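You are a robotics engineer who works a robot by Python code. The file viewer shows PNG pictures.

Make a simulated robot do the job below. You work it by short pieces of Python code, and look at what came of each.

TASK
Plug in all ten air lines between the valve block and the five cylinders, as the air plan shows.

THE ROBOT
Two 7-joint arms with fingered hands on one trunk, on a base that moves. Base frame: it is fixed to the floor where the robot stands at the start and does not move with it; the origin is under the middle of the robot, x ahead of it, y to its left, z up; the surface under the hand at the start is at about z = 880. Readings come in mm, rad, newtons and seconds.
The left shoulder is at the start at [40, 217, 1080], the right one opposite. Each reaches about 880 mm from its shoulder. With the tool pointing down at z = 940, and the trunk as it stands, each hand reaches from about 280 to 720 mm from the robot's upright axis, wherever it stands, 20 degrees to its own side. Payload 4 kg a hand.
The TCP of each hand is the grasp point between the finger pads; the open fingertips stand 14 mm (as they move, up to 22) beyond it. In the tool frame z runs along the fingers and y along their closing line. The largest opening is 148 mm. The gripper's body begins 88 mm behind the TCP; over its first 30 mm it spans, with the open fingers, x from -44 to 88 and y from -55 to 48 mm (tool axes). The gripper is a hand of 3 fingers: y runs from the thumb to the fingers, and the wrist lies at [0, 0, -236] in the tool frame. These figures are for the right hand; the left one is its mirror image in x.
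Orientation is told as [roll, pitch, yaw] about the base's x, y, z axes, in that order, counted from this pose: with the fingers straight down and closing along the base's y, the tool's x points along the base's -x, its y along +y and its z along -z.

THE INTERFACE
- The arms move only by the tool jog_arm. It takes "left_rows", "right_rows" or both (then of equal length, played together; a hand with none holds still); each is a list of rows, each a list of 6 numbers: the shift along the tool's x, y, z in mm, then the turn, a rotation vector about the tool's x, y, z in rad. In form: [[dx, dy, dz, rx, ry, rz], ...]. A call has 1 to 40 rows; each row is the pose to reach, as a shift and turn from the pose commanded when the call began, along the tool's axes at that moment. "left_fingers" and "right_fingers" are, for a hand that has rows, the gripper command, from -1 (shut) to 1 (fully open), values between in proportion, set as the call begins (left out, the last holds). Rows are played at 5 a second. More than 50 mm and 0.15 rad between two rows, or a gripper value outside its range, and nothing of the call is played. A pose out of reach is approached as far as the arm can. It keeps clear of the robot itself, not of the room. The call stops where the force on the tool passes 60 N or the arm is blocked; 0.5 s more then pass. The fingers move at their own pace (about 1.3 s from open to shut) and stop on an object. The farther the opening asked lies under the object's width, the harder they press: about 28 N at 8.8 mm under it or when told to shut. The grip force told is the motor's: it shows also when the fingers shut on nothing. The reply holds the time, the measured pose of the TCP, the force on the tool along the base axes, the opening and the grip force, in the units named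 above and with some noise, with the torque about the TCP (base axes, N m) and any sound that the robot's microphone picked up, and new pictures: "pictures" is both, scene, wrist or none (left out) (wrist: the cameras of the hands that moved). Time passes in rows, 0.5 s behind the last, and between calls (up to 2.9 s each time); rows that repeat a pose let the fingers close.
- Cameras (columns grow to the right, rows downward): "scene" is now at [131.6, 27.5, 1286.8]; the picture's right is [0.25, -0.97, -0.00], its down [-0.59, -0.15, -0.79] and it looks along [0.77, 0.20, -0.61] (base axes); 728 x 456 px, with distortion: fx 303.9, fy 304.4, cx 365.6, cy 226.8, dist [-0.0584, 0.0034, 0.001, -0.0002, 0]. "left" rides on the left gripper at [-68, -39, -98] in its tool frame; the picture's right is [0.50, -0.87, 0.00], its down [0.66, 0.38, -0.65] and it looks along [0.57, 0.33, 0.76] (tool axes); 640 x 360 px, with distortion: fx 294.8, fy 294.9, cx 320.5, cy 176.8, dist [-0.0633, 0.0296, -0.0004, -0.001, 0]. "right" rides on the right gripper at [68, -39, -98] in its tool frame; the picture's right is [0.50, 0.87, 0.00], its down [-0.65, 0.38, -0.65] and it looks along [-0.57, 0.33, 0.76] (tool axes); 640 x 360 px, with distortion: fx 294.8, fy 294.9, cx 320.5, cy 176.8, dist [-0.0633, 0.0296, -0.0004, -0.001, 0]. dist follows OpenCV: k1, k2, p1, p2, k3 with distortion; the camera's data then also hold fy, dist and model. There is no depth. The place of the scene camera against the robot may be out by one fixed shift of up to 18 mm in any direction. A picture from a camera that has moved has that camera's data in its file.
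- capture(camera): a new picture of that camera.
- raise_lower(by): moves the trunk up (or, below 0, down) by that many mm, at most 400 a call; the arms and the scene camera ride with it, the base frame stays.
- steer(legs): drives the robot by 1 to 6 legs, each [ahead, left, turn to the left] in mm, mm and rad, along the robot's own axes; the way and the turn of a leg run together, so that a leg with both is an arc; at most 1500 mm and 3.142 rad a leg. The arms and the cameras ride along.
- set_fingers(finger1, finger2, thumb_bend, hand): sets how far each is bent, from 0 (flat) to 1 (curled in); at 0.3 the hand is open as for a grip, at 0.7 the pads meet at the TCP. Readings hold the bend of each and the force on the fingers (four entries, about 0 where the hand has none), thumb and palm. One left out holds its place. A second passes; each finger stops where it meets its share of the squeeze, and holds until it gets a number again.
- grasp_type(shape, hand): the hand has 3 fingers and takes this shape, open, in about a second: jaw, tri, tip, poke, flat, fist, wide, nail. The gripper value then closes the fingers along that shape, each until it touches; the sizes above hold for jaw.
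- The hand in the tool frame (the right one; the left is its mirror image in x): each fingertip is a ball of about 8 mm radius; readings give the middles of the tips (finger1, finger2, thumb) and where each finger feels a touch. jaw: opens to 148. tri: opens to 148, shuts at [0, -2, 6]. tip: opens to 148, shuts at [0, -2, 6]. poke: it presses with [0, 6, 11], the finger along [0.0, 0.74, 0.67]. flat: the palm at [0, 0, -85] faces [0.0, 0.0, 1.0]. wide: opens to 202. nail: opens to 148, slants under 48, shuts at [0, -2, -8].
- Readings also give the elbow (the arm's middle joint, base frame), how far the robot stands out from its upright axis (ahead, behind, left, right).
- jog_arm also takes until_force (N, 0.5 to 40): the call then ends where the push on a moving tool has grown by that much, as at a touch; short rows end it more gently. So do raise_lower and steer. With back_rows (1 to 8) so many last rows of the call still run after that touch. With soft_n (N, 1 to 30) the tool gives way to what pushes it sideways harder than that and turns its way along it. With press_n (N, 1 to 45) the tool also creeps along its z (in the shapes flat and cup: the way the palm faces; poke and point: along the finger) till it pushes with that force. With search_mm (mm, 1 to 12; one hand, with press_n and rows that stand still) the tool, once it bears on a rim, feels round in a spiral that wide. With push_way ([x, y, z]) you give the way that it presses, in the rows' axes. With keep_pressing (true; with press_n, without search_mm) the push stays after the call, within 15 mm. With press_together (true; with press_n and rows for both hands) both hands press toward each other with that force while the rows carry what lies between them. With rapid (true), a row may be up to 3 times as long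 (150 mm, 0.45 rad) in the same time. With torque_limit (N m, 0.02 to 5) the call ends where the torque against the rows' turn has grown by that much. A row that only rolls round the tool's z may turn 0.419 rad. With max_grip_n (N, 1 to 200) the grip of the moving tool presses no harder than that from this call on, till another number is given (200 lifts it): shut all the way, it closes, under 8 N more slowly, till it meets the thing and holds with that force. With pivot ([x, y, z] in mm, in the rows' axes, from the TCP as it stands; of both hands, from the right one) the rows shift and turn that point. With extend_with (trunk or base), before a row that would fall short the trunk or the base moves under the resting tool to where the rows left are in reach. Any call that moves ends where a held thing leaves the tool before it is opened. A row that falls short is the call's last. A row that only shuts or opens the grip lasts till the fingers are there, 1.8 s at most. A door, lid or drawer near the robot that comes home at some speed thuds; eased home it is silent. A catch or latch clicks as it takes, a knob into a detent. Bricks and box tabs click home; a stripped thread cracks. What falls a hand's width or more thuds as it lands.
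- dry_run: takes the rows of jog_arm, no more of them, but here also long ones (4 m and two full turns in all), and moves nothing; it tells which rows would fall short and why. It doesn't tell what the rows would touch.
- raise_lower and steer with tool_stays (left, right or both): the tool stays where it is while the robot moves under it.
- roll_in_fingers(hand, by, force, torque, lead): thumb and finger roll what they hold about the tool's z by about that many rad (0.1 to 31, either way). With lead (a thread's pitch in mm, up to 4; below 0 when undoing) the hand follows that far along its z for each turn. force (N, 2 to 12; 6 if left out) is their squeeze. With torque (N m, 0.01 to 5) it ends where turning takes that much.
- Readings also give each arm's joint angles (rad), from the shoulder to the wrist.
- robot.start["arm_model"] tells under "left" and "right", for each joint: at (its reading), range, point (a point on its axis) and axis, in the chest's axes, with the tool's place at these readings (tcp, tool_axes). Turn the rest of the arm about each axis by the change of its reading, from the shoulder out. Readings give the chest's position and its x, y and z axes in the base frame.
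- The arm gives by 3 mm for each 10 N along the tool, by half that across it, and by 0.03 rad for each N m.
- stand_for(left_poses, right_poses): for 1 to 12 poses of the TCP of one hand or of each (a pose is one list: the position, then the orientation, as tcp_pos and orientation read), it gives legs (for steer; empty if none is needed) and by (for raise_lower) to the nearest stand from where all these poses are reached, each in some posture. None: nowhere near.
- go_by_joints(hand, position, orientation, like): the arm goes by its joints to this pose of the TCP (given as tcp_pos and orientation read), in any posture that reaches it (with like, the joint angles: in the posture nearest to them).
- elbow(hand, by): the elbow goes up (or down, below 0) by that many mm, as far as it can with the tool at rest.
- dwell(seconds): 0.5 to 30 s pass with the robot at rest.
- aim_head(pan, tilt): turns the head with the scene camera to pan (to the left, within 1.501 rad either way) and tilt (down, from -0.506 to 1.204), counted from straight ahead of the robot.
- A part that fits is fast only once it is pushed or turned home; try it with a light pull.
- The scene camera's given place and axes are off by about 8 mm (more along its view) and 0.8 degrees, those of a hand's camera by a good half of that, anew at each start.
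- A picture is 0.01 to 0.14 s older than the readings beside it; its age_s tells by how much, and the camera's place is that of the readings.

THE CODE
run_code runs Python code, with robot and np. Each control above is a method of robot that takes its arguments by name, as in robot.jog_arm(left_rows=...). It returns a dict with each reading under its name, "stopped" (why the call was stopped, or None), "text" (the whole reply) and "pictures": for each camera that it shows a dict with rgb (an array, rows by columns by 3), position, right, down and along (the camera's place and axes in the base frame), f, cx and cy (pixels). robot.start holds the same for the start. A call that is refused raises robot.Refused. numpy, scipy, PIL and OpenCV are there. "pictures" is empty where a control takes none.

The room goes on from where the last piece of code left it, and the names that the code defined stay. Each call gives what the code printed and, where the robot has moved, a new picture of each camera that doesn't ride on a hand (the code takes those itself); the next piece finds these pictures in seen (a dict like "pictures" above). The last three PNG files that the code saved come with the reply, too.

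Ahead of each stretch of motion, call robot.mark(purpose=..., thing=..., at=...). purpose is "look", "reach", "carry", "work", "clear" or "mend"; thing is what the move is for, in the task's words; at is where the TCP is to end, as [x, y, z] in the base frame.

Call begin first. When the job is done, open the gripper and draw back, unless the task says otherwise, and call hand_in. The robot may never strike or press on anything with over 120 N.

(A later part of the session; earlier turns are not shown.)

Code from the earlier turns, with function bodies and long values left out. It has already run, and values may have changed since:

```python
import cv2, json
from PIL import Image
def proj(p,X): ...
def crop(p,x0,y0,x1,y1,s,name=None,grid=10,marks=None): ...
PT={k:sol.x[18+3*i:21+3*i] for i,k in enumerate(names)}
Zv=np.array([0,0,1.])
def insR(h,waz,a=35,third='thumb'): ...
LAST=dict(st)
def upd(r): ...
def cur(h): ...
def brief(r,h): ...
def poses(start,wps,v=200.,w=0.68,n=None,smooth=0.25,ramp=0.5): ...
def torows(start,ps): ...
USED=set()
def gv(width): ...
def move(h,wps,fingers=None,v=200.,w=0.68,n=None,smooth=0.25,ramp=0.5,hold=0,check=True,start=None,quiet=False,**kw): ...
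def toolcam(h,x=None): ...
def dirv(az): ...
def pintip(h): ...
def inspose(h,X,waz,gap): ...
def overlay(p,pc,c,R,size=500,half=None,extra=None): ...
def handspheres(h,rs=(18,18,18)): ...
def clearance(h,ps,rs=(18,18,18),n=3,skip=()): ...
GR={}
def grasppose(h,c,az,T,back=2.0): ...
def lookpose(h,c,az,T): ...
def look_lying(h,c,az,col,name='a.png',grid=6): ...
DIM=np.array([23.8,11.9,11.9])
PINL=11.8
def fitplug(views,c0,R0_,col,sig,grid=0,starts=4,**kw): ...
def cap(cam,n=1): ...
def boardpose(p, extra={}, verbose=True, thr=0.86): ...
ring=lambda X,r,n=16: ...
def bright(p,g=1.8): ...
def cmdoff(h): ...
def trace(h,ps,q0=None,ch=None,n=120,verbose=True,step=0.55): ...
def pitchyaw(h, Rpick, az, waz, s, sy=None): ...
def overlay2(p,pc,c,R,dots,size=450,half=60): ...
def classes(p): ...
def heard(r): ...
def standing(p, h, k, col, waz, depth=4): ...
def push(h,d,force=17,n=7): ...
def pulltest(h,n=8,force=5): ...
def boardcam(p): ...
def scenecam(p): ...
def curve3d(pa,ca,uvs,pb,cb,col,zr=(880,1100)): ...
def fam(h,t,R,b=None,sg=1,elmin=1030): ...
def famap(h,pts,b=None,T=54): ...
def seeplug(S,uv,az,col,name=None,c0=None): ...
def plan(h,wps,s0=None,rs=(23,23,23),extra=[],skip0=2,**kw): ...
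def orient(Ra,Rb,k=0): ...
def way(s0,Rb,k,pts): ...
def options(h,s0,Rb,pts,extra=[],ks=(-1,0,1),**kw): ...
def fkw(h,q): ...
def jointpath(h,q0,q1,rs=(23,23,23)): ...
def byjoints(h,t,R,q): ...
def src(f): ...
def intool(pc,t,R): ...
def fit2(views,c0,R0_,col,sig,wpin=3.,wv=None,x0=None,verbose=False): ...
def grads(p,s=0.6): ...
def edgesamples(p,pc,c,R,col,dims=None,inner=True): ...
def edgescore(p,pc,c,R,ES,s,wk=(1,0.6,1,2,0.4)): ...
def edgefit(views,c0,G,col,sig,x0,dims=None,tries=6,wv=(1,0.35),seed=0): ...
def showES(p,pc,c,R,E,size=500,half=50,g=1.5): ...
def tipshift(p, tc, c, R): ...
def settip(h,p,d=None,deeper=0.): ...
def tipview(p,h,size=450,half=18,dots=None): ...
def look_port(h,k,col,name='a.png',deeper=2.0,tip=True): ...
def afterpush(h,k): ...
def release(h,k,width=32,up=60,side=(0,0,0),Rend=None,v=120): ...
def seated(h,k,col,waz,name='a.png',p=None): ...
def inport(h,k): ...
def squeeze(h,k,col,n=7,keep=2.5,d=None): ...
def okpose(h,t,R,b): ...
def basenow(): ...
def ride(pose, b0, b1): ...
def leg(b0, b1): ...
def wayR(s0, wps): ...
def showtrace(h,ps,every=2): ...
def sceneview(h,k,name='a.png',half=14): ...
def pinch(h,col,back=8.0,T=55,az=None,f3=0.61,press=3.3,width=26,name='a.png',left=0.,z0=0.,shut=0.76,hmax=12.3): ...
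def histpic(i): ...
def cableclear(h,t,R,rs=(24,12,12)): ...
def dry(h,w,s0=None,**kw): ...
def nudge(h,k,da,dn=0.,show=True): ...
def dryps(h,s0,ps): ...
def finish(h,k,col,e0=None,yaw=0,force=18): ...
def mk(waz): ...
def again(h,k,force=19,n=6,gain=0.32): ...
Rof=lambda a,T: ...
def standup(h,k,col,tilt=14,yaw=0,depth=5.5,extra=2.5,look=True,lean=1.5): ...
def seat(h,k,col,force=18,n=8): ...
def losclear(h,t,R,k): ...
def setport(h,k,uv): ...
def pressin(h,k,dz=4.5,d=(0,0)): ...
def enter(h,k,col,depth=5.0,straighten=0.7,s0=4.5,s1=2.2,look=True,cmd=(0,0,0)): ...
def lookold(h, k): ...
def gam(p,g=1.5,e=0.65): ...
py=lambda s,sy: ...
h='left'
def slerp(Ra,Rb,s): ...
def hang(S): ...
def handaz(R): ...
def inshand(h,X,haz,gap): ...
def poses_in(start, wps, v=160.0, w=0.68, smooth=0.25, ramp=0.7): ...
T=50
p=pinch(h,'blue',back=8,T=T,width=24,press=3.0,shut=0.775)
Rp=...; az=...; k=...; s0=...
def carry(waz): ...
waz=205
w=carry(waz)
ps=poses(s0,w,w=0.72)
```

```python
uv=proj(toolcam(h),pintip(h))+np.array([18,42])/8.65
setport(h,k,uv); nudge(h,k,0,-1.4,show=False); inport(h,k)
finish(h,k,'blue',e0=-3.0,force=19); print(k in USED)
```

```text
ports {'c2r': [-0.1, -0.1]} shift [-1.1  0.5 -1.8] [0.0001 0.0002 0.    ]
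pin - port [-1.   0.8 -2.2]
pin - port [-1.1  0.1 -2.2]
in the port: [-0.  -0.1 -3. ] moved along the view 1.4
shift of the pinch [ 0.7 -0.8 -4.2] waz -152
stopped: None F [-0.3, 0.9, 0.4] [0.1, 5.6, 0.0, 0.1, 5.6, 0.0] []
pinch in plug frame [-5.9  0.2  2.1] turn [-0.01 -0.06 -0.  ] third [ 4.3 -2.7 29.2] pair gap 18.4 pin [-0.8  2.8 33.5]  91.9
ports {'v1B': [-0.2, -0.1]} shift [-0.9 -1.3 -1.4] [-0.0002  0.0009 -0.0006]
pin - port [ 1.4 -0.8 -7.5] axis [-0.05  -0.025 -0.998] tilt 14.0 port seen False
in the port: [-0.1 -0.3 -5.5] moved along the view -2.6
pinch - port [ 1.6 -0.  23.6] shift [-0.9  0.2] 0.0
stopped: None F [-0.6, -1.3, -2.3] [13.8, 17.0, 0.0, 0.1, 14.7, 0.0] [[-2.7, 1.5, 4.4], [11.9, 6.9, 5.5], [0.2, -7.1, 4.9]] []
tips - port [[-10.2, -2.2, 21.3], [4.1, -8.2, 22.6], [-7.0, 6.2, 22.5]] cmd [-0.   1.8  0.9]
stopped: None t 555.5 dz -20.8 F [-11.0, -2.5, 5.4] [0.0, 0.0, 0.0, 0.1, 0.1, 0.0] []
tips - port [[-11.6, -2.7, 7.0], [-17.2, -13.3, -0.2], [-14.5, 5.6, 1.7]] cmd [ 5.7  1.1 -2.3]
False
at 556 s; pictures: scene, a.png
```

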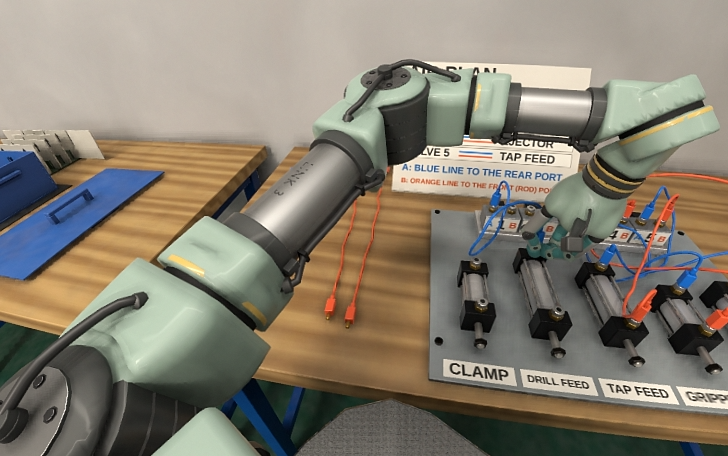

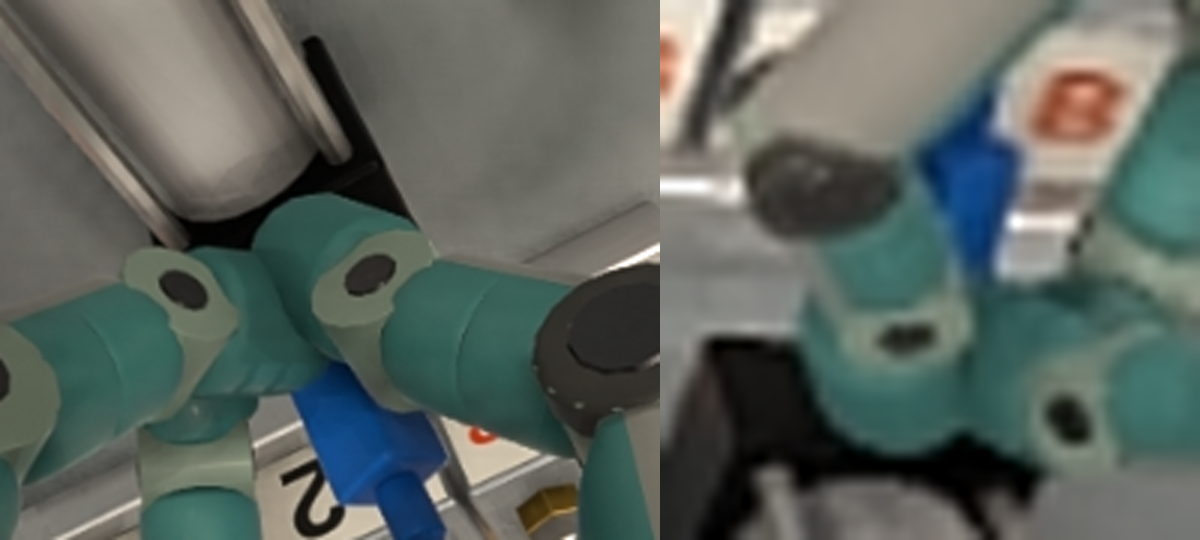

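```python
print(LAST['text'].split('right_tcp_pos')[0])
p=cap(h,5); pc=boardcam(p); w_=dirv(205); Rw=np.c_[-Zv,np.cross(w_,-Zv),w_]; cw=PT[k]+[0,0,DIM[0]/2+6]
c_,R_,info=fitplug([(p,pc)],cw,Rw,'blue',[4,2,2,.4,.2,.2],starts=4); print((c_-PT[k]).round(1),R_[:,0].round(2),'pin',(c_+R_[:,0]*(DIM[0]/2+PINL)-PT[k]).round(1),info)
S=cap('scene',8); ps_=scenecam(S); uv=proj(ps_,PT[k]+[0,0,15]).round().astype(int)
Image.fromarray(np.hstack([cv2.resize(bright(p,1.4)['rgb'],(960,540),interpolation=cv2.INTER_CUBIC),overlay(bright(p,1.5),pc,c_,R_,540,half=60)])).save('a.png')
Image.fromarray(np.hstack([overlay2(bright(S,1.4),ps_,c_,R_,ring(PT[k],7,12),600,30),crop(bright(S,1.4),uv[0]-70,uv[1]-65,uv[0]+50,uv[1]+35,6)])).save('b.png')
```

```text
clock: 555.5
left_tcp_pos: [638.9, 263.6, 949.5]
left_orientation: [-0.128, 0.213, 3.087]
left_ft_force: [-11.0, -2.5, 5.4]
left_mean force: [-6.02, -2.21, 6.6]
left_wrist_torque: [0.06, -0.07, 0.03]
left_grip_width: 2.6
left_gripper_force: 28.2
left_shape: jaw
left_bend: [0.76, 0.72, 0.68]
left_finger forces: [0.0, 0.0, 0.0, 0.1, 0.1, 0.0]
left_fingertips: [[4.4, -0.4, -0.4], [-2.0, 11.2, 4.2], [0.0, -7.9, 5.1]]
left_joint angles: [1.806, 0.19, -1.614, 1.421, -2.311, 2.206, 2.538]
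left_elbow: [625.4, 517.1, 1164.7]

[-1.1  2.  19.9] [-0.06 -0.08 -1.  ] pin [-2.5  0.2 -3.7] {'x': [-2.03, -2.25, 0.21, -0.08, -0.08, 0.04], 'n': '', 'rms': 209.5}
at 556 s; pictures: a.png, b.png
```

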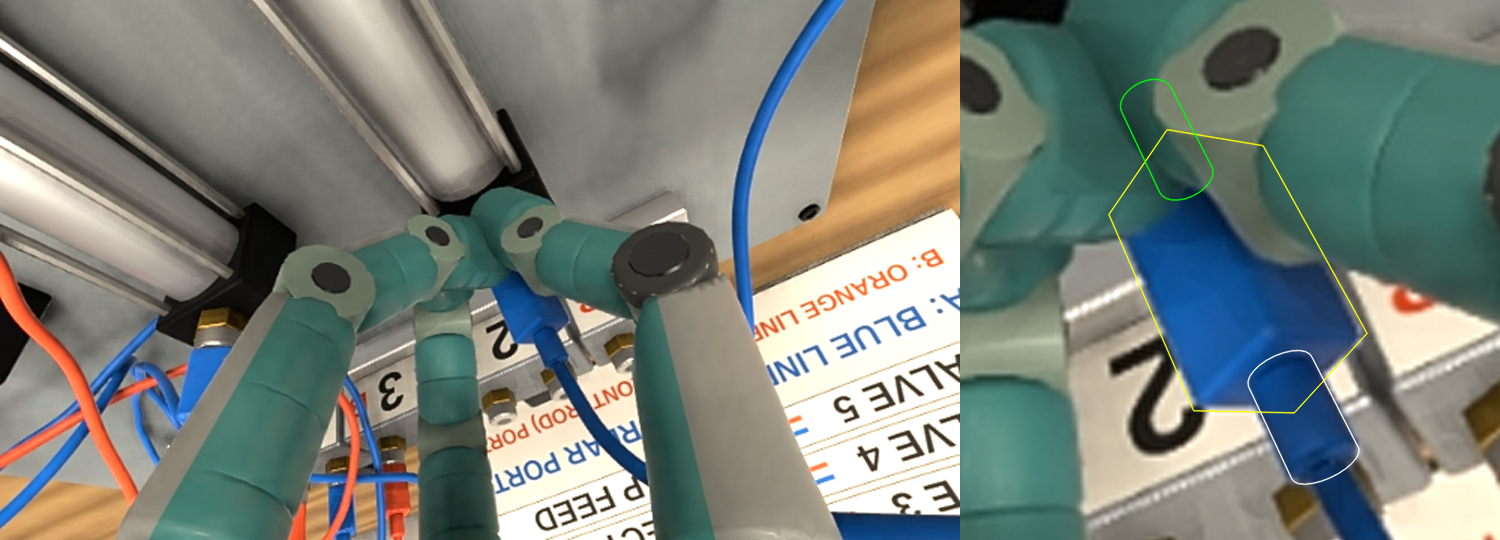

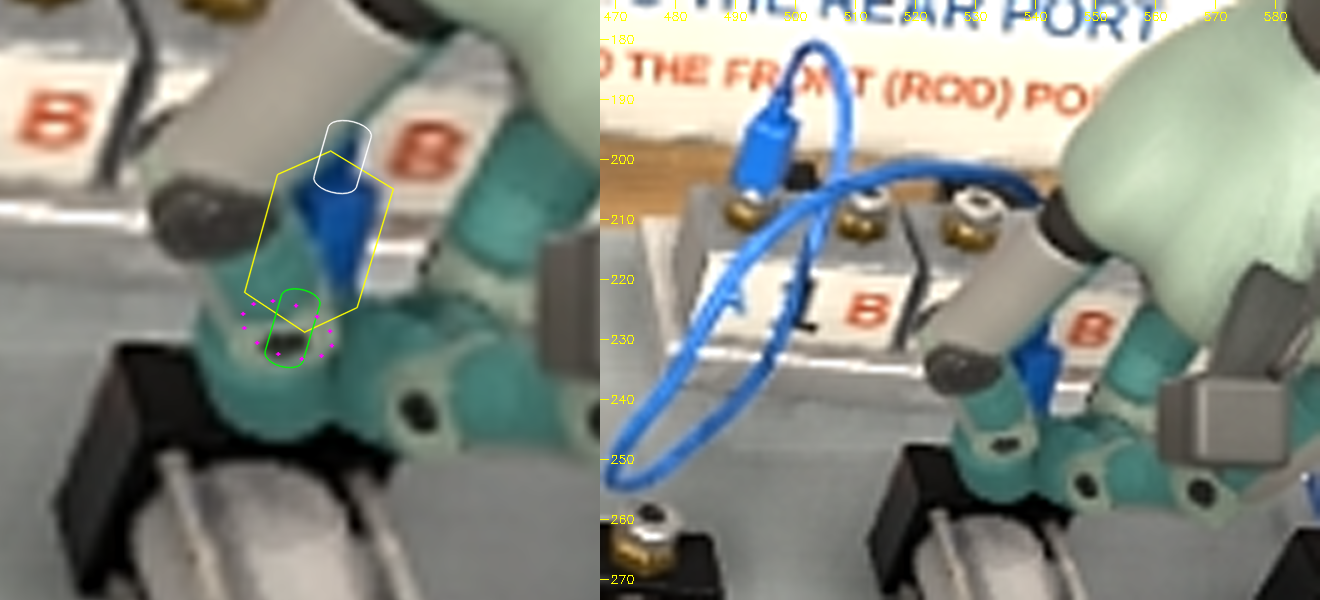

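```python
t,R=boardpose(p,verbose=False); off=cmdoff(h); P=np.array([0,0,6.]); Pw=t+R@P; print((Pw-PT[k]).round(1),off.round(1))
A=Pw-4.5*dirv(25)+3.5*dirv(-65)+[0,0,1]
for wz in (235,228,220,210):
    Rn=insR(h,wz,5,'f1'); B=PT[k]+[-1,0,25]
    ps=[(A-R@P,R)]*2+poses((A-R@P,R),[(A+[0,0,16]-slerp(R,Rn,0.2)@P,slerp(R,Rn,0.2)),(B-Rn@P,Rn)],v=45,w=0.5,smooth=0.12,ramp=0.3)
    rows=torows((t+off,R),ps); d=robot.dry_run(left_rows=rows); print(wz,len(rows),d['text'].split('\n')[0][:150],clearance(h,ps[1:],(24,24,24),3,skip=('port c2r',)))
    if d['text'].startswith('every'): break
nm,PP,rad=handspheres(h,(24,24,24))
print([round(float(min(np.linalg.norm((t_+PP@R_.T)[:,None]-(PT[k]+np.outer(np.arange(0,40,3),Zv))[None],axis=2).min(1)-rad)),1) for t_,R_ in ps])
```

```text
[-14.   -2.5  -0.5] [ 5.7  1.1 -2.3]
235 10 every row is in reach [(0.1, 'cyl2', 'f1', 0), (43.1, 'board', 'f1', 0), (44.7, 'plug c3r', 'f1', 6)]
[11.9, 11.9, 11.7, 10.8, 9.3, 8.2, 8.7, 10.4, 13.0, 14.0]
at 556 s; pictures: scene
```

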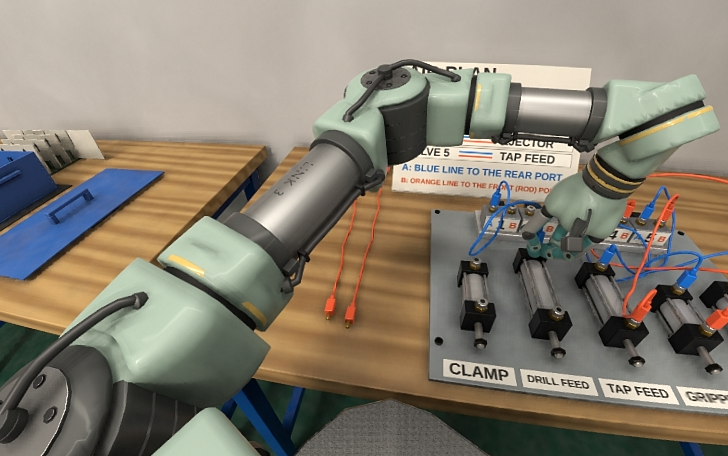

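```python
ps=[(A-R@P,R),(A+[0,0,2]-R@P,R)]
for s in (0.06,0.2,0.4,0.6,0.8,0.94,1):
    wz=205+30*s; Ri_=slerp(R,insR(h,235,5,'f1'),s); d_=18.5*(1-s**1.4)+1.0*s
    X=PT[k]+d_*dirv(wz)+[0,0,2.5+22.5*s**0.8]; ps.append((X-Ri_@P,Ri_))
print([round(float(min(np.linalg.norm((t_+PP@R_.T)[:,None]-(PT[k]+np.outer(np.arange(0,40,3),Zv))[None],axis=2).min(1)-rad)),1) for t_,R_ in ps])
rows=torows((t+off,R),ps); d=robot.dry_run(left_rows=rows); assert d['text'].startswith('every')
robot.mark(purpose='mend',thing='blue line plug standing loose in the rear port of DRILL FEED',at=ps[-1][0].round().tolist())
r=upd(robot.jog_arm(left_rows=rows,left_fingers=gv(32))); brief(r,h)
def lookstand(h,k,col,waz,depth=5.5):
    p=cap(h,5); t,R=boardpose(p); pc=boardcam(p); w_=dirv(waz); Rw=np.c_[-Zv,np.cross(w_,-Zv),w_]; cw=PT[k]+[0,0,DIM[0]/2+PINL-depth]
    S=cap('scene',8); ps_=scenecam(S); uv=proj(ps_,PT[k]+[0,0,15]).round().astype(int)
    c_,R_,info=fitplug([(p,pc),(S,ps_)],cw,Rw,col,[4,3,3,.4,.2,.2],starts=4); print('plug - port',(c_-PT[k]).round(1),'axis',R_[:,0].round(2),'pin',(c_+R_[:,0]*(DIM[0]/2+PINL)-PT[k]).round(1),info)
    print('tips - port',(t+np.array(LAST[h+'_fingertips'])@R.T-PT[k]).round(1).tolist())
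    Image.fromarray(np.hstack([cv2.resize(bright(p,1.4)['rgb'],(960,540),interpolation=cv2.INTER_CUBIC),overlay(bright(p,1.5),pc,c_,R_,540,half=60)])).save('a.png')
    Image.fromarray(np.hstack([overlay2(bright(S,1.4),ps_,c_,R_,ring(PT[k],7,12),600,30),crop(bright(S,1.4),uv[0]-70,uv[1]-65,uv[0]+50,uv[1]+35,6)])).save('b.png')
    GR[h].update(pose=(t,R),ph=p,stand=(c_,R_))
lookstand(h,k,'blue',205)
```

```text
[11.9, 11.9, 12.1, 11.8, 11.5, 11.7, 12.6, 13.9, 14.5]
stopped: None | t 558.0 | chest [158.7, 515.1, 1078.3]
tcp_pos [652.2, 265.4, 973.2]; orientation [-0.044, 0.072, -2.702]; ft_force [0.8, -0.2, 0.5]; wrist_torque [-0.01, 0.0, 0.0]; grip_width 31.4; gripper_force 0.1; bend [0.61, 0.61, 0.62]; finger forces [0.1, 0.1, 0.0, 0.1, 0.0, 0.1]; fingertips [[-21.1, 11.8, 5.5], [21.4, 11.6, 6.4], [0.5, -23.8, 6.0]]; joint angles [1.784, 0.223, -1.497, 1.276, -2.281, 2.286, 2.826]; elbow [629.5, 528.6, 1155.7]
  * left joints allow a turn about the tool's z of: [5.934, -0.524]
ports {'c1r': [-0.1, -0.1], 'v1B': [-0.0, -0.1], 'v2A': [0.3, 0.0], 'v2B': [-0.2, 0.1]} shift [-0.9 -1.7 -1.3] [-0.0013 -0.0001  0.0008]
plug - port [ 0.4  0.5 19.6] axis [-0.1  -0.05 -0.99] pin [-1.9 -0.6 -4. ] {'x': [-1.36, -0.24, -0.6, -0.12, -0.11, -0.01], 'n': '', 'rms': 267.5}
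tips - port [[-15.2, -20.5, 21.9], [23.1, -2.2, 24.0], [-10.9, 20.9, 24.4]]
at 558 s; pictures: scene, a.png, b.png
```

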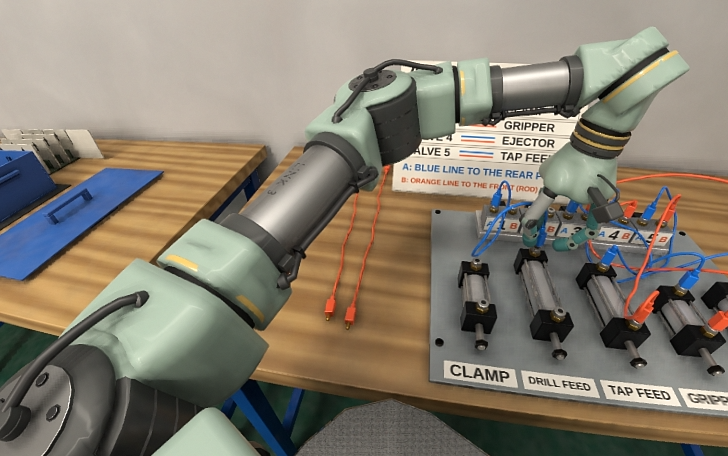

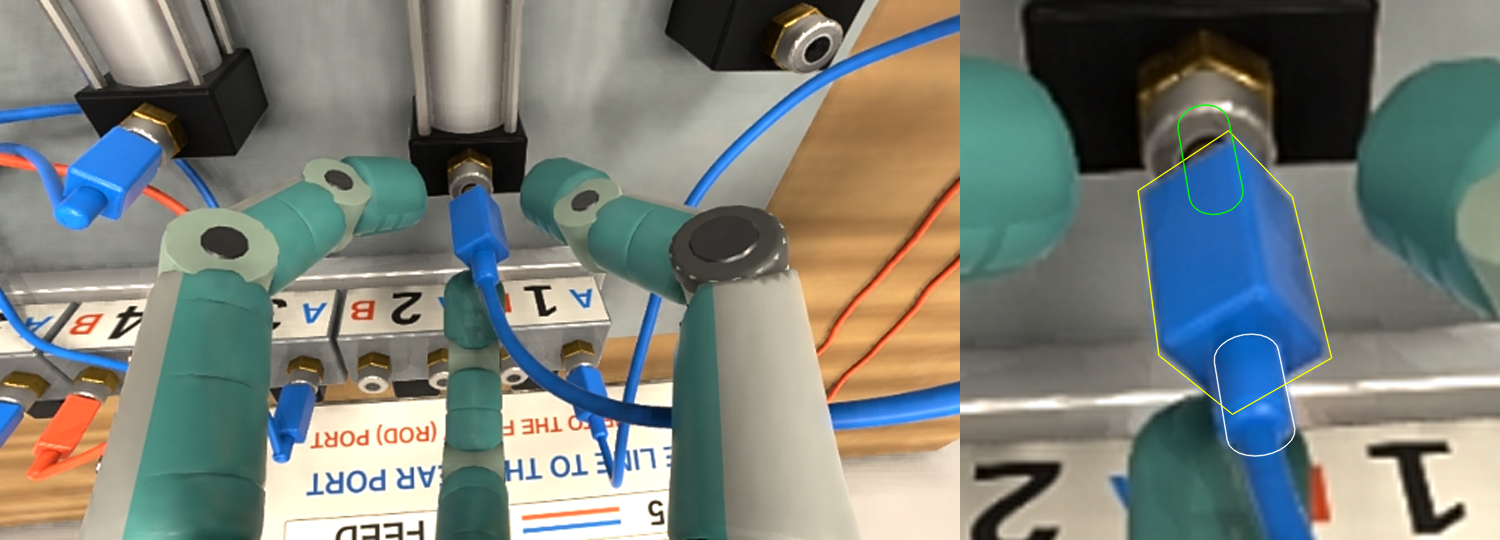

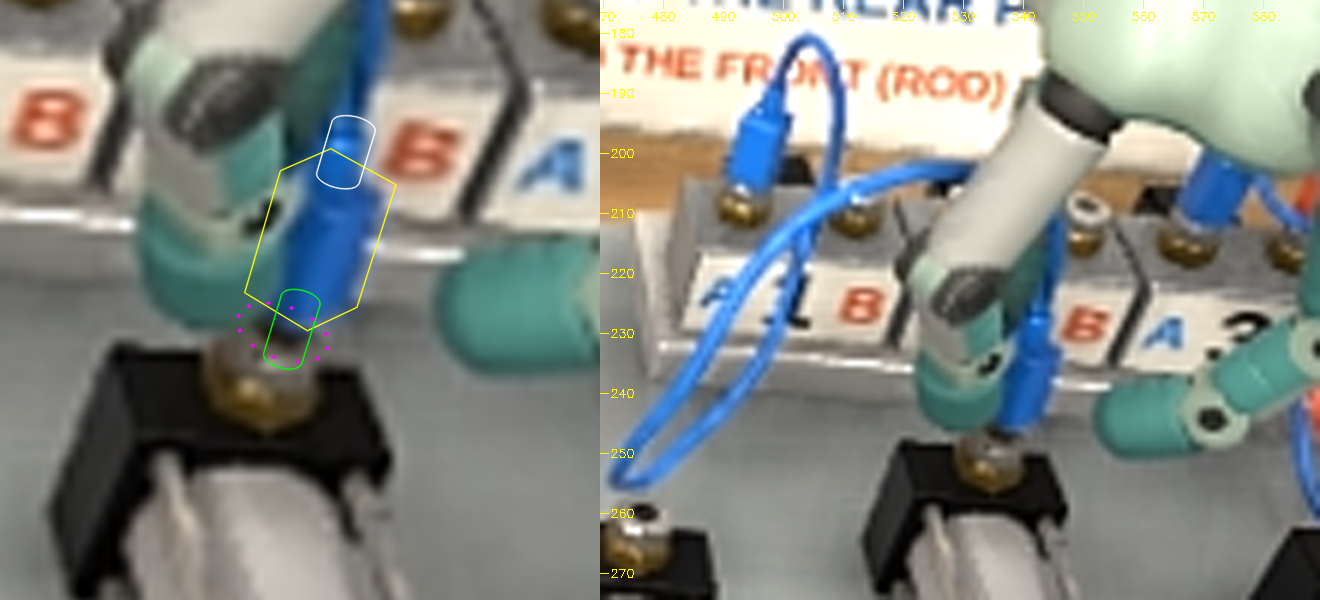

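```python
t,R=GR[h]['pose']; rows=torows((t,R),[(t+[1.4,0.9,0],R)]*5)
r=upd(robot.jog_arm(left_rows=rows,left_fingers=-1)); print(r['stopped'],'F',r['left_ft_force'],r['left_finger forces'],r['left_fingertips'],heard(r))
afterpush(h,k)
```

```text
None F [-0.3, 0.5, -1.5] [15.9, 15.6, 0.0, 0.0, 19.0, 0.1] [[-11.7, 5.9, 6.3], [10.6, 5.8, 5.8], [-0.6, -10.3, 6.2]] []
tips - port [[-7.8, -9.8, 21.3], [12.3, -0.3, 23.5], [-4.7, 9.5, 23.0]] cmd [-0.4  0.4  0.5]
at 560 s; pictures: scene, a.png
```

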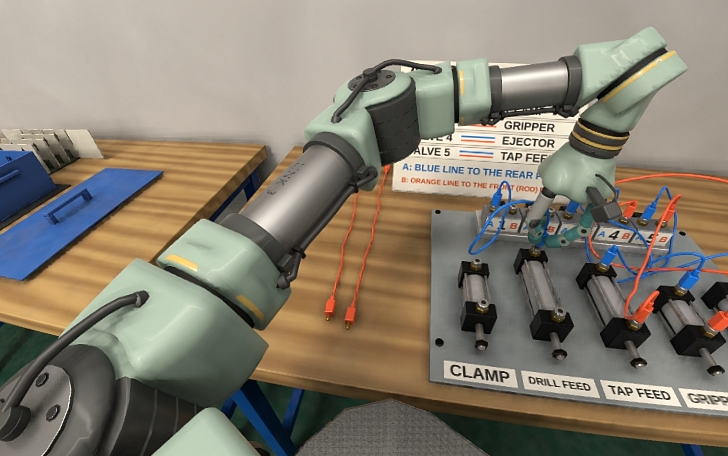

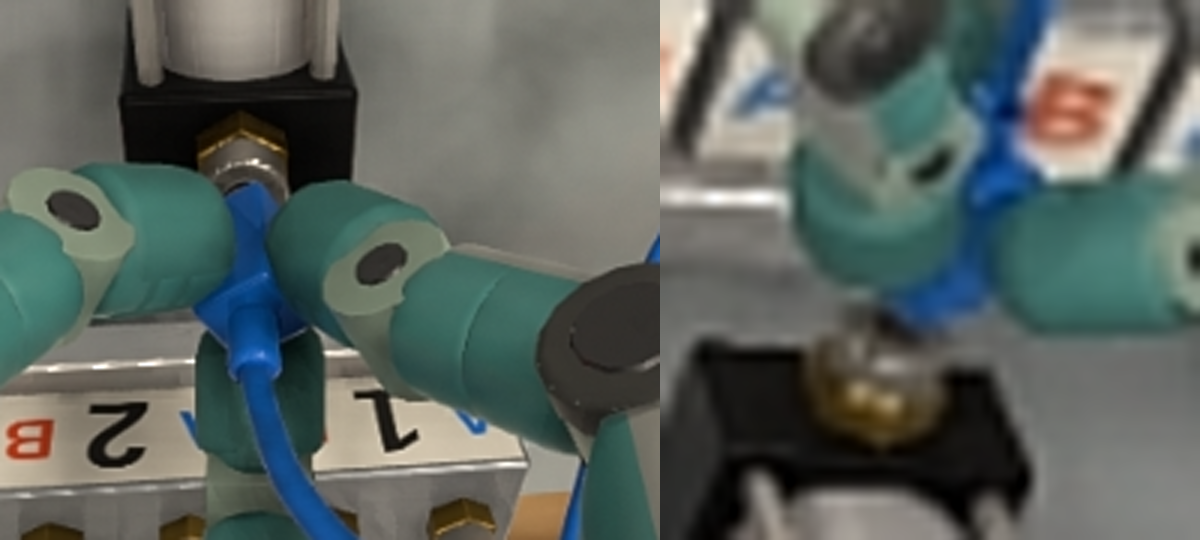

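```python
r=push(h,[-0.8,-0.3,0],19,7); afterpush(h,k)
if heard(r): USED.add(k)
```

```text
stopped: None t 561.9 dz -8.3 F [-2.0, 3.8, 16.6] [25.8, 23.2, 0.1, 0.0, 30.8, 0.1] ['heard: snap']
tips - port [[-8.6, -9.7, 15.0], [10.1, 1.7, 16.7], [-5.3, 7.3, 16.5]] cmd [ 1.5  0.6 -9.5]
at 562 s; pictures: scene, a.png
```

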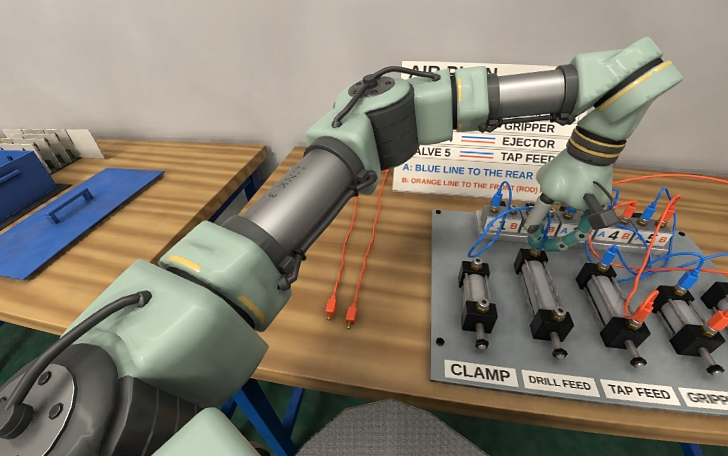

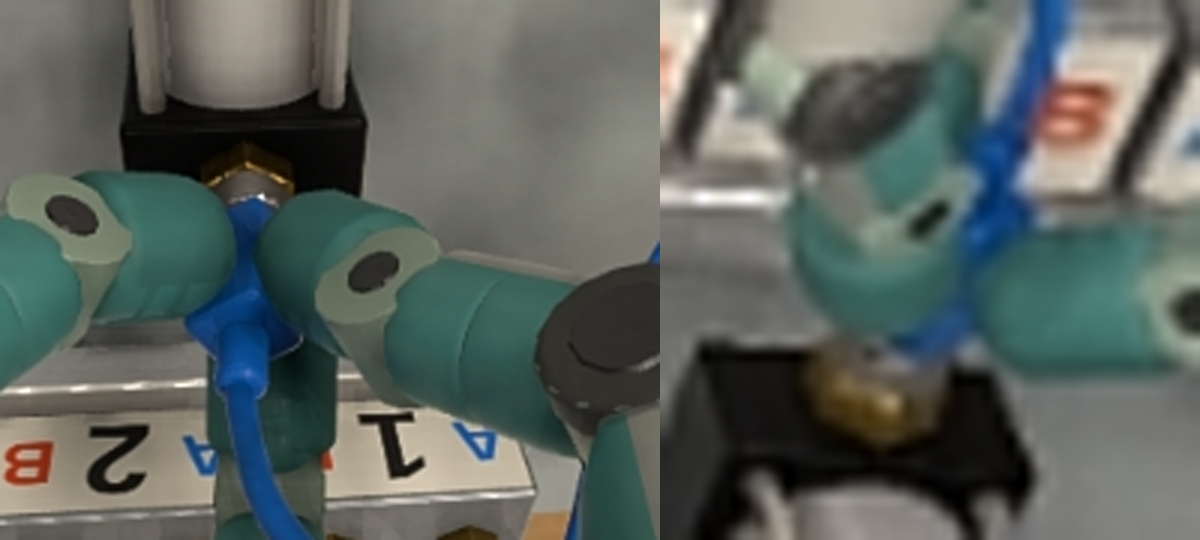

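```python
robot.mark(purpose='clear',thing='blue line plug in the rear port of DRILL FEED',at=[635,275,1060])
r=release(h,k,width=28,up=95,side=(-16,8,0))
seated(h,k,'blue',205)
S=cap('scene',8); c3_,az3=seeplug(S,(330,306),178,'orange'); c,az=seeplug(S,(350,314),175,'orange','b.png')
s0=cur(h); T=47; tl,Rl=lookpose(h,c,az,T); tg,Rg=grasppose(h,c,az,T,8)
pts=[((585,430,1075),0.45),(tl+[10,-15,80],0.9),(tl,1)]
options(h,s0,Rl,pts,extra=[(tg,Rg)],w=0.72)
w=way(s0,Rl,0,pts); ps=plan(h,w,s0,extra=[(tg,Rg)],w=0.72)
```

```text
stopped: None t 564.4 F [0.7, -0.4, 0.0] [0.0, 0.1, 0.0, 0.0, 0.1, 0.0] []
gap under the plug [-0.1 -0.2  0.6] {'x': [-0.57, 0.14, 0.15, -0.16, 0.0, -0.03], 'n': '', 'rms': 99.1}
plug [558.1 594.7 885.5] az 178.2 77.3
plug [545.8 561.3 885.5] az 174.4 80.4
k 0 twist 1.1 rows 13 cost 0.34 end [ 1.5  1.  -1.6  1.9 -1.6  2.2  1.6] elbow [ 646.  812. 1071.] min margin 0.30 (j7) elbow z options 976..1206
rows 13 [(1.7, 'table', 'th', 11), (66.9, 'board', 'f2', 11), (92.3, 'plug c2r', 'f2', 0)]
cost 0.34 end [ 1.5  1.  -1.6  1.9 -1.6  2.2  1.6] elbow [ 646.  812. 1071.] min margin 0.30 (j7) elbow z options 976..1206
every row is in reach
at 565 s; pictures: scene, a.png, b.png
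```

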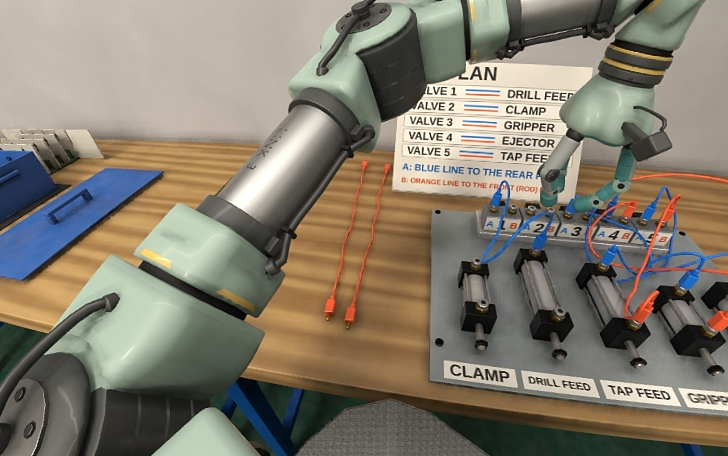

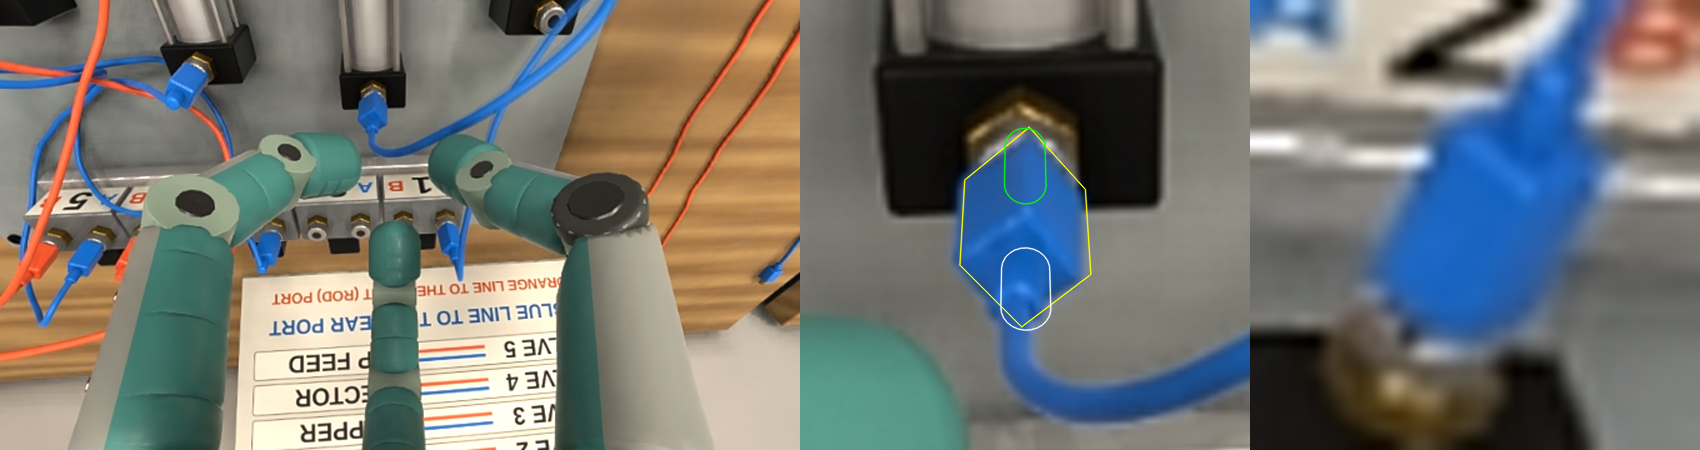

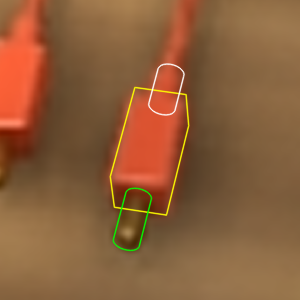

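```python
robot.mark(purpose='reach',thing='near plug of the next orange line',at=tg.round().tolist())
r=move(h,w,fingers=gv(26),w=0.72,start=s0)
c,az=look_lying(h,c,az,'orange')
```

```text
stopped: None | t 568.1 | chest [157.8, 517.5, 1079.8]
tcp_pos [563.1, 559.1, 915.2]; orientation [0.497, -0.682, 2.344]; ft_force [0.0, -0.6, -0.6]; wrist_torque [-0.02, 0.0, 0.0]; grip_width 25.6; gripper_force 0.1; bend [0.63, 0.63, 0.63]; finger forces [0.0, 0.1, 0.0, 0.0, 0.0, 0.0]; fingertips [[-18.0, 11.3, 6.0], [18.8, 10.3, 6.6], [-0.6, -20.4, 5.5]]; joint angles [1.482, 1.033, -1.449, 1.827, -1.635, 2.297, 1.613]; elbow [647.9, 812.3, 1062.7]
  * left joints allow a turn about the tool's z of: [4.538, -1.396]
plug [544.8 560.9 885.7] az 173.7 {'x': [0.99, 0.47, 0.26, -0.01, 0.0, -0.01], 'n': '', 'rms': 228.3}
at 568 s; pictures: scene, a.png
```

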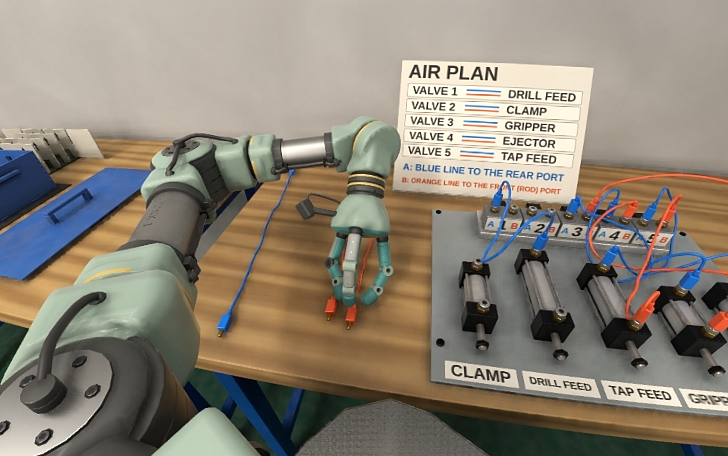

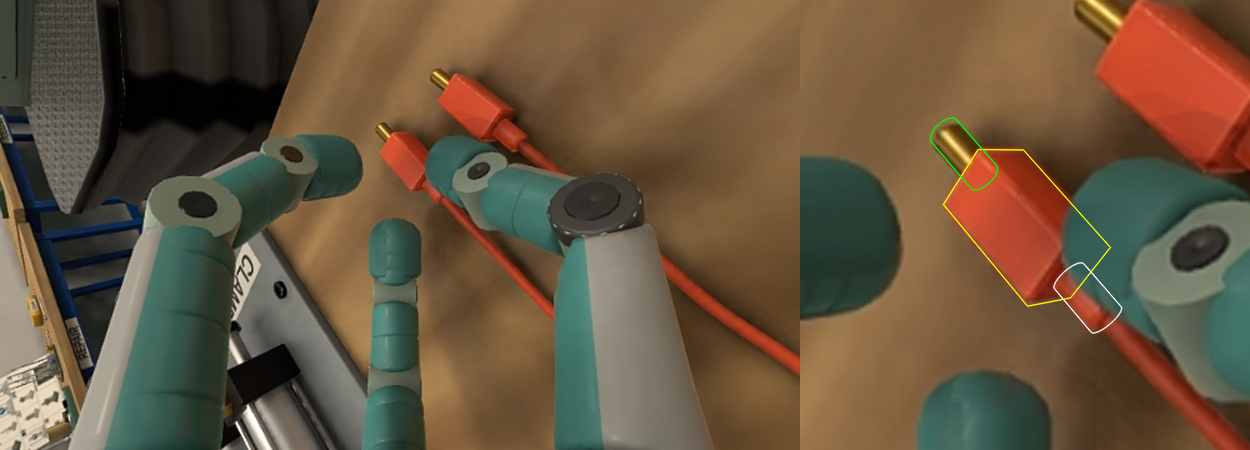

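```python
p=pinch(h,'orange',back=7.5,T=T,width=22,press=3.3,left=0.6)
if p is not None:
    s0=cur(h); k='c2f'; Rp=s0[1]; az=GR[h]['az']
    def carry(waz):
        ti,Ri=inspose(h,PT[k],waz,11); O=lambda s,sy:pitchyaw(h,Rp,az,waz,s,sy)
        return wayR(s0,[(s0[0]+[0,0,30],Rp),((535,550,1100),O(0.1,0.1)),((525,520,1235),O(0.25,0.3)),((522,360,1130),O(0.85,0.9)),(ti+[0,6,45],Ri),(ti,Ri)])
    for waz in (130,145,160,175):
        w=carry(waz); ps=poses(s0,w,w=0.72); print(waz,len(ps),clearance(h,ps[3:],(24,12,12))); trace(h,ps); print(dryps(h,s0,ps))
```

```text
down None F [0.4, 1.7, 8.9] [0.0, 1.5, 0.0, 0.0, 7.5, 0.0] tip heights [10.1 10.8] [None, [20.5, 7.2, 13.2], [4.8, -18.0, 14.0]]
shut F [0.3, -1.9, 1.9] [0.0, 9.8, 0.0, 0.0, 12.0, 0.0] [[-21.2, 12.3, 5.8], [12.3, 11.3, 5.9], [-0.1, -8.6, 4.8]]
pinch in plug frame [-5.8  0.6  1.6] turn [ 0.05  0.02 -0.  ] third [13.9 -2.6 23.2] pair gap 23.5 pin [-10.1  10.1  28.4]  239.5
130 22 [(15.7, 'port c2f', 'f1', 18), (26.5, 'cyl2', 'f1', 18), (40.3, 'rod2', 'f1', 18)]
cost 0.77 end [ 1.8  0.3 -1.5  2.4 -2.7  2.   2.2] elbow [ 643.  568. 1178.] min margin 0.10 (j6) elbow z options 1136..1367
every row is in reach
145 21 [(15.7, 'port c2f', 'f1', 17), (27.0, 'cyl2', 'f1', 17), (39.7, 'rod2', 'f1', 17)]
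cost 0.72 end [ 2.   0.2 -1.6  2.3 -2.6  2.1  2.4] elbow [ 613.  529. 1217.] min margin 0.14 (j6) elbow z options 1176..1356
every row is in reach
160 21 [(16.4, 'port c2f', 'f1', 17), (27.6, 'cyl2', 'f1', 17), (39.4, 'rod2', 'f1', 17)]
cost 0.63 end [ 2.   0.1 -1.7  2.2 -2.6  2.3  2.5] elbow [ 589.  493. 1225.] min margin 0.12 (j6) elbow z options 1186..1339
every row is in reach
175 21 [(17.2, 'port c2f', 'f1', 17), (28.0, 'cyl2', 'f1', 17), (39.4, 'rod2', 'f1', 17)]
cost 0.56 end [ 2.  -0.  -1.7  2.  -2.5  2.3  2.7] elbow [ 561.  468. 1242.] min margin 0.17 (j6) elbow z options 1206..1312
every row is in reach
at 571 s; pictures: scene, a.png
```

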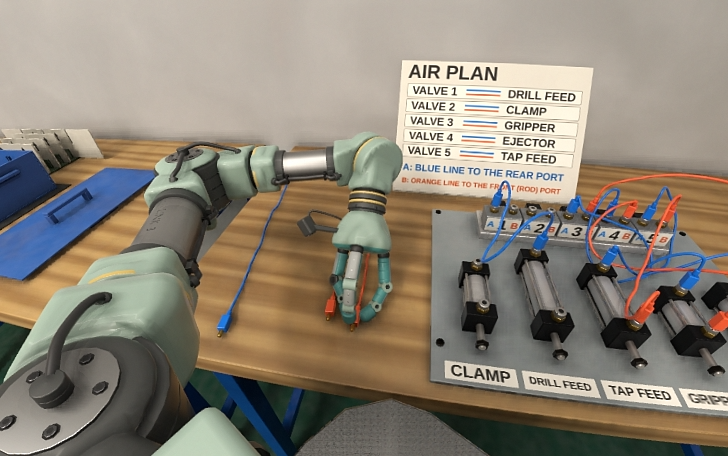

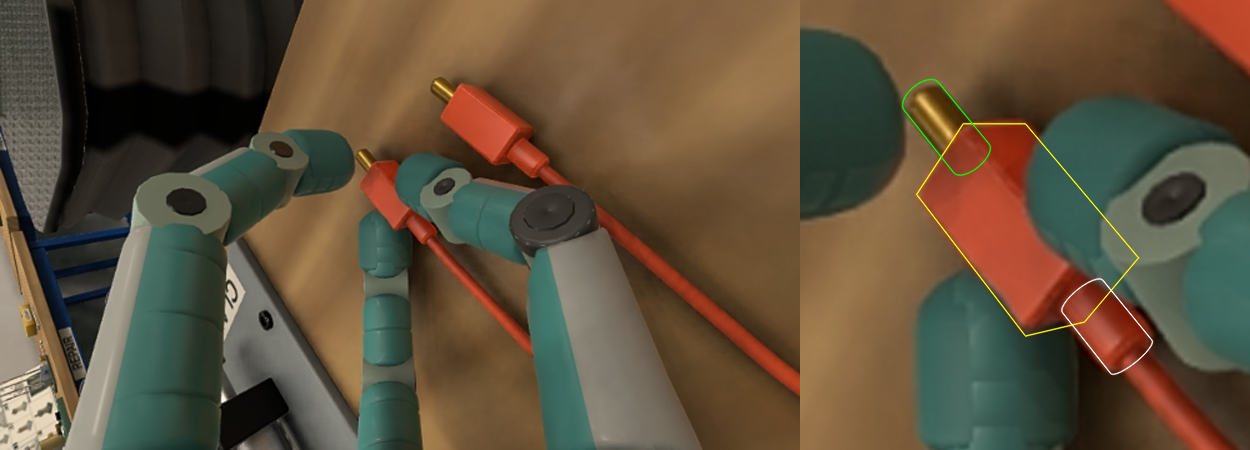

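```python
waz=173; w=carry(waz)
robot.mark(purpose='carry',thing='orange line plug to the front port of DRILL FEED',at=w[-1][0].round().tolist())
r=move(h,w,w=0.72,start=s0)
look_port(h,k,'orange',deeper=0.7)
```

```text
stopped: None | t 575.6 | chest [157.5, 514.8, 1079.0]
tcp_pos [518.1, 280.9, 985.5]; orientation [-0.423, 0.618, 2.409]; ft_force [0.8, 0.2, -1.0]; wrist_torque [-0.03, -0.02, -0.04]; grip_width 15.8; gripper_force 8.4; bend [0.61, 0.67, 0.68]; finger forces [0.0, 8.9, 0.2, 0.1, 8.9, 0.0]; fingertips [[-21.2, 12.3, 5.8], [10.5, 10.8, 4.7], [-0.3, -9.8, 6.1]]; joint angles [2.131, -0.024, -1.794, 2.046, -2.334, 2.117, 2.808]; elbow [547.9, 477.6, 1267.9]
  * left_touch: [-, [8.3, 5.4, 5.9], [2.1, -6.6, 5.6]]
  * left joints allow a turn about the tool's z of: [6.109, -0.524]
pinch in plug frame [-5.4  0.5  2. ] turn [ 0.06 -0.    0.03] third [14.4 -1.9 22.8] pair gap 23.3 pin [-10.6  10.2  28. ]  235.6
ports {'c2f': [-0.0, -0.1], 'v1B': [-0.2, 0.2], 'v2A': [0.1, 0.1]} shift [-0.6 -1.  -0.2] [-0.0003 -0.001  -0.0036]
tip (0.0, 0.5, [-0.1]) pin - port [-1.8 -0.  10.3] axis [-0.023 -0.028 -0.999] tilt 42.0 port seen True
at 576 s; pictures: scene, a.png
```

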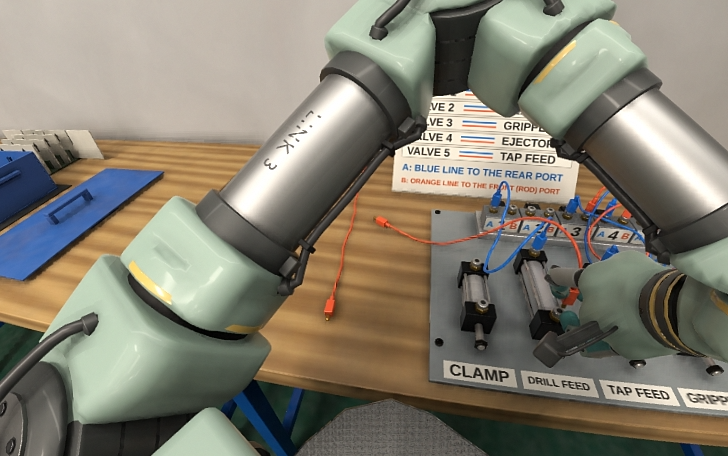

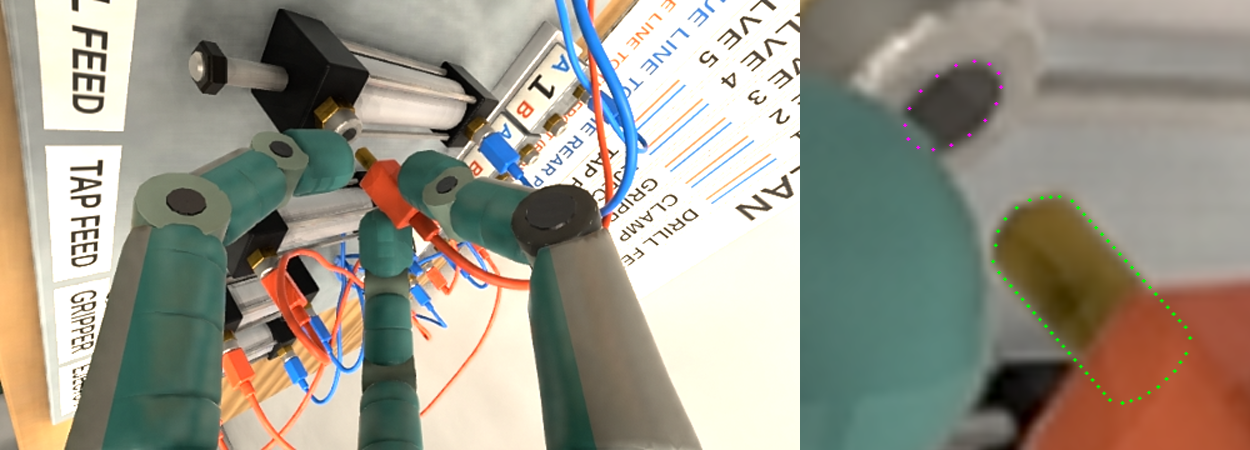

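```python
robot.mark(purpose='work',thing='orange line plug into the front port of DRILL FEED',at=(GR[h]['pose'][0]-GR[h]['e']-[0,0,5]).round().tolist())
enter(h,k,'orange'); inport(h,k)
```

```text
rows 11 stopped: stopped in row 11 (left hand): F [-0.4, 0.4, 1.5] [0.0, 8.9, 0.0, 0.1, 8.9, 0.0] []
pinch in plug frame [-5.7  0.6  1.2] turn [ 0.05 -0.    0.03] third [14.6 -1.6 23.2] pair gap 24.5 pin [-10.4   9.7  28.2]  223.0
ports {} shift [0. 0. 0.] [0. 0. 0.]
pin - port [ 3.6 -1.  -4. ] axis [-0.012 -0.009 -1.   ] tilt 43.0 port seen False
in the port: [ 0.9  1.1 -1.8] moved along the view -4.1
at 579 s; pictures: scene, a.png
```

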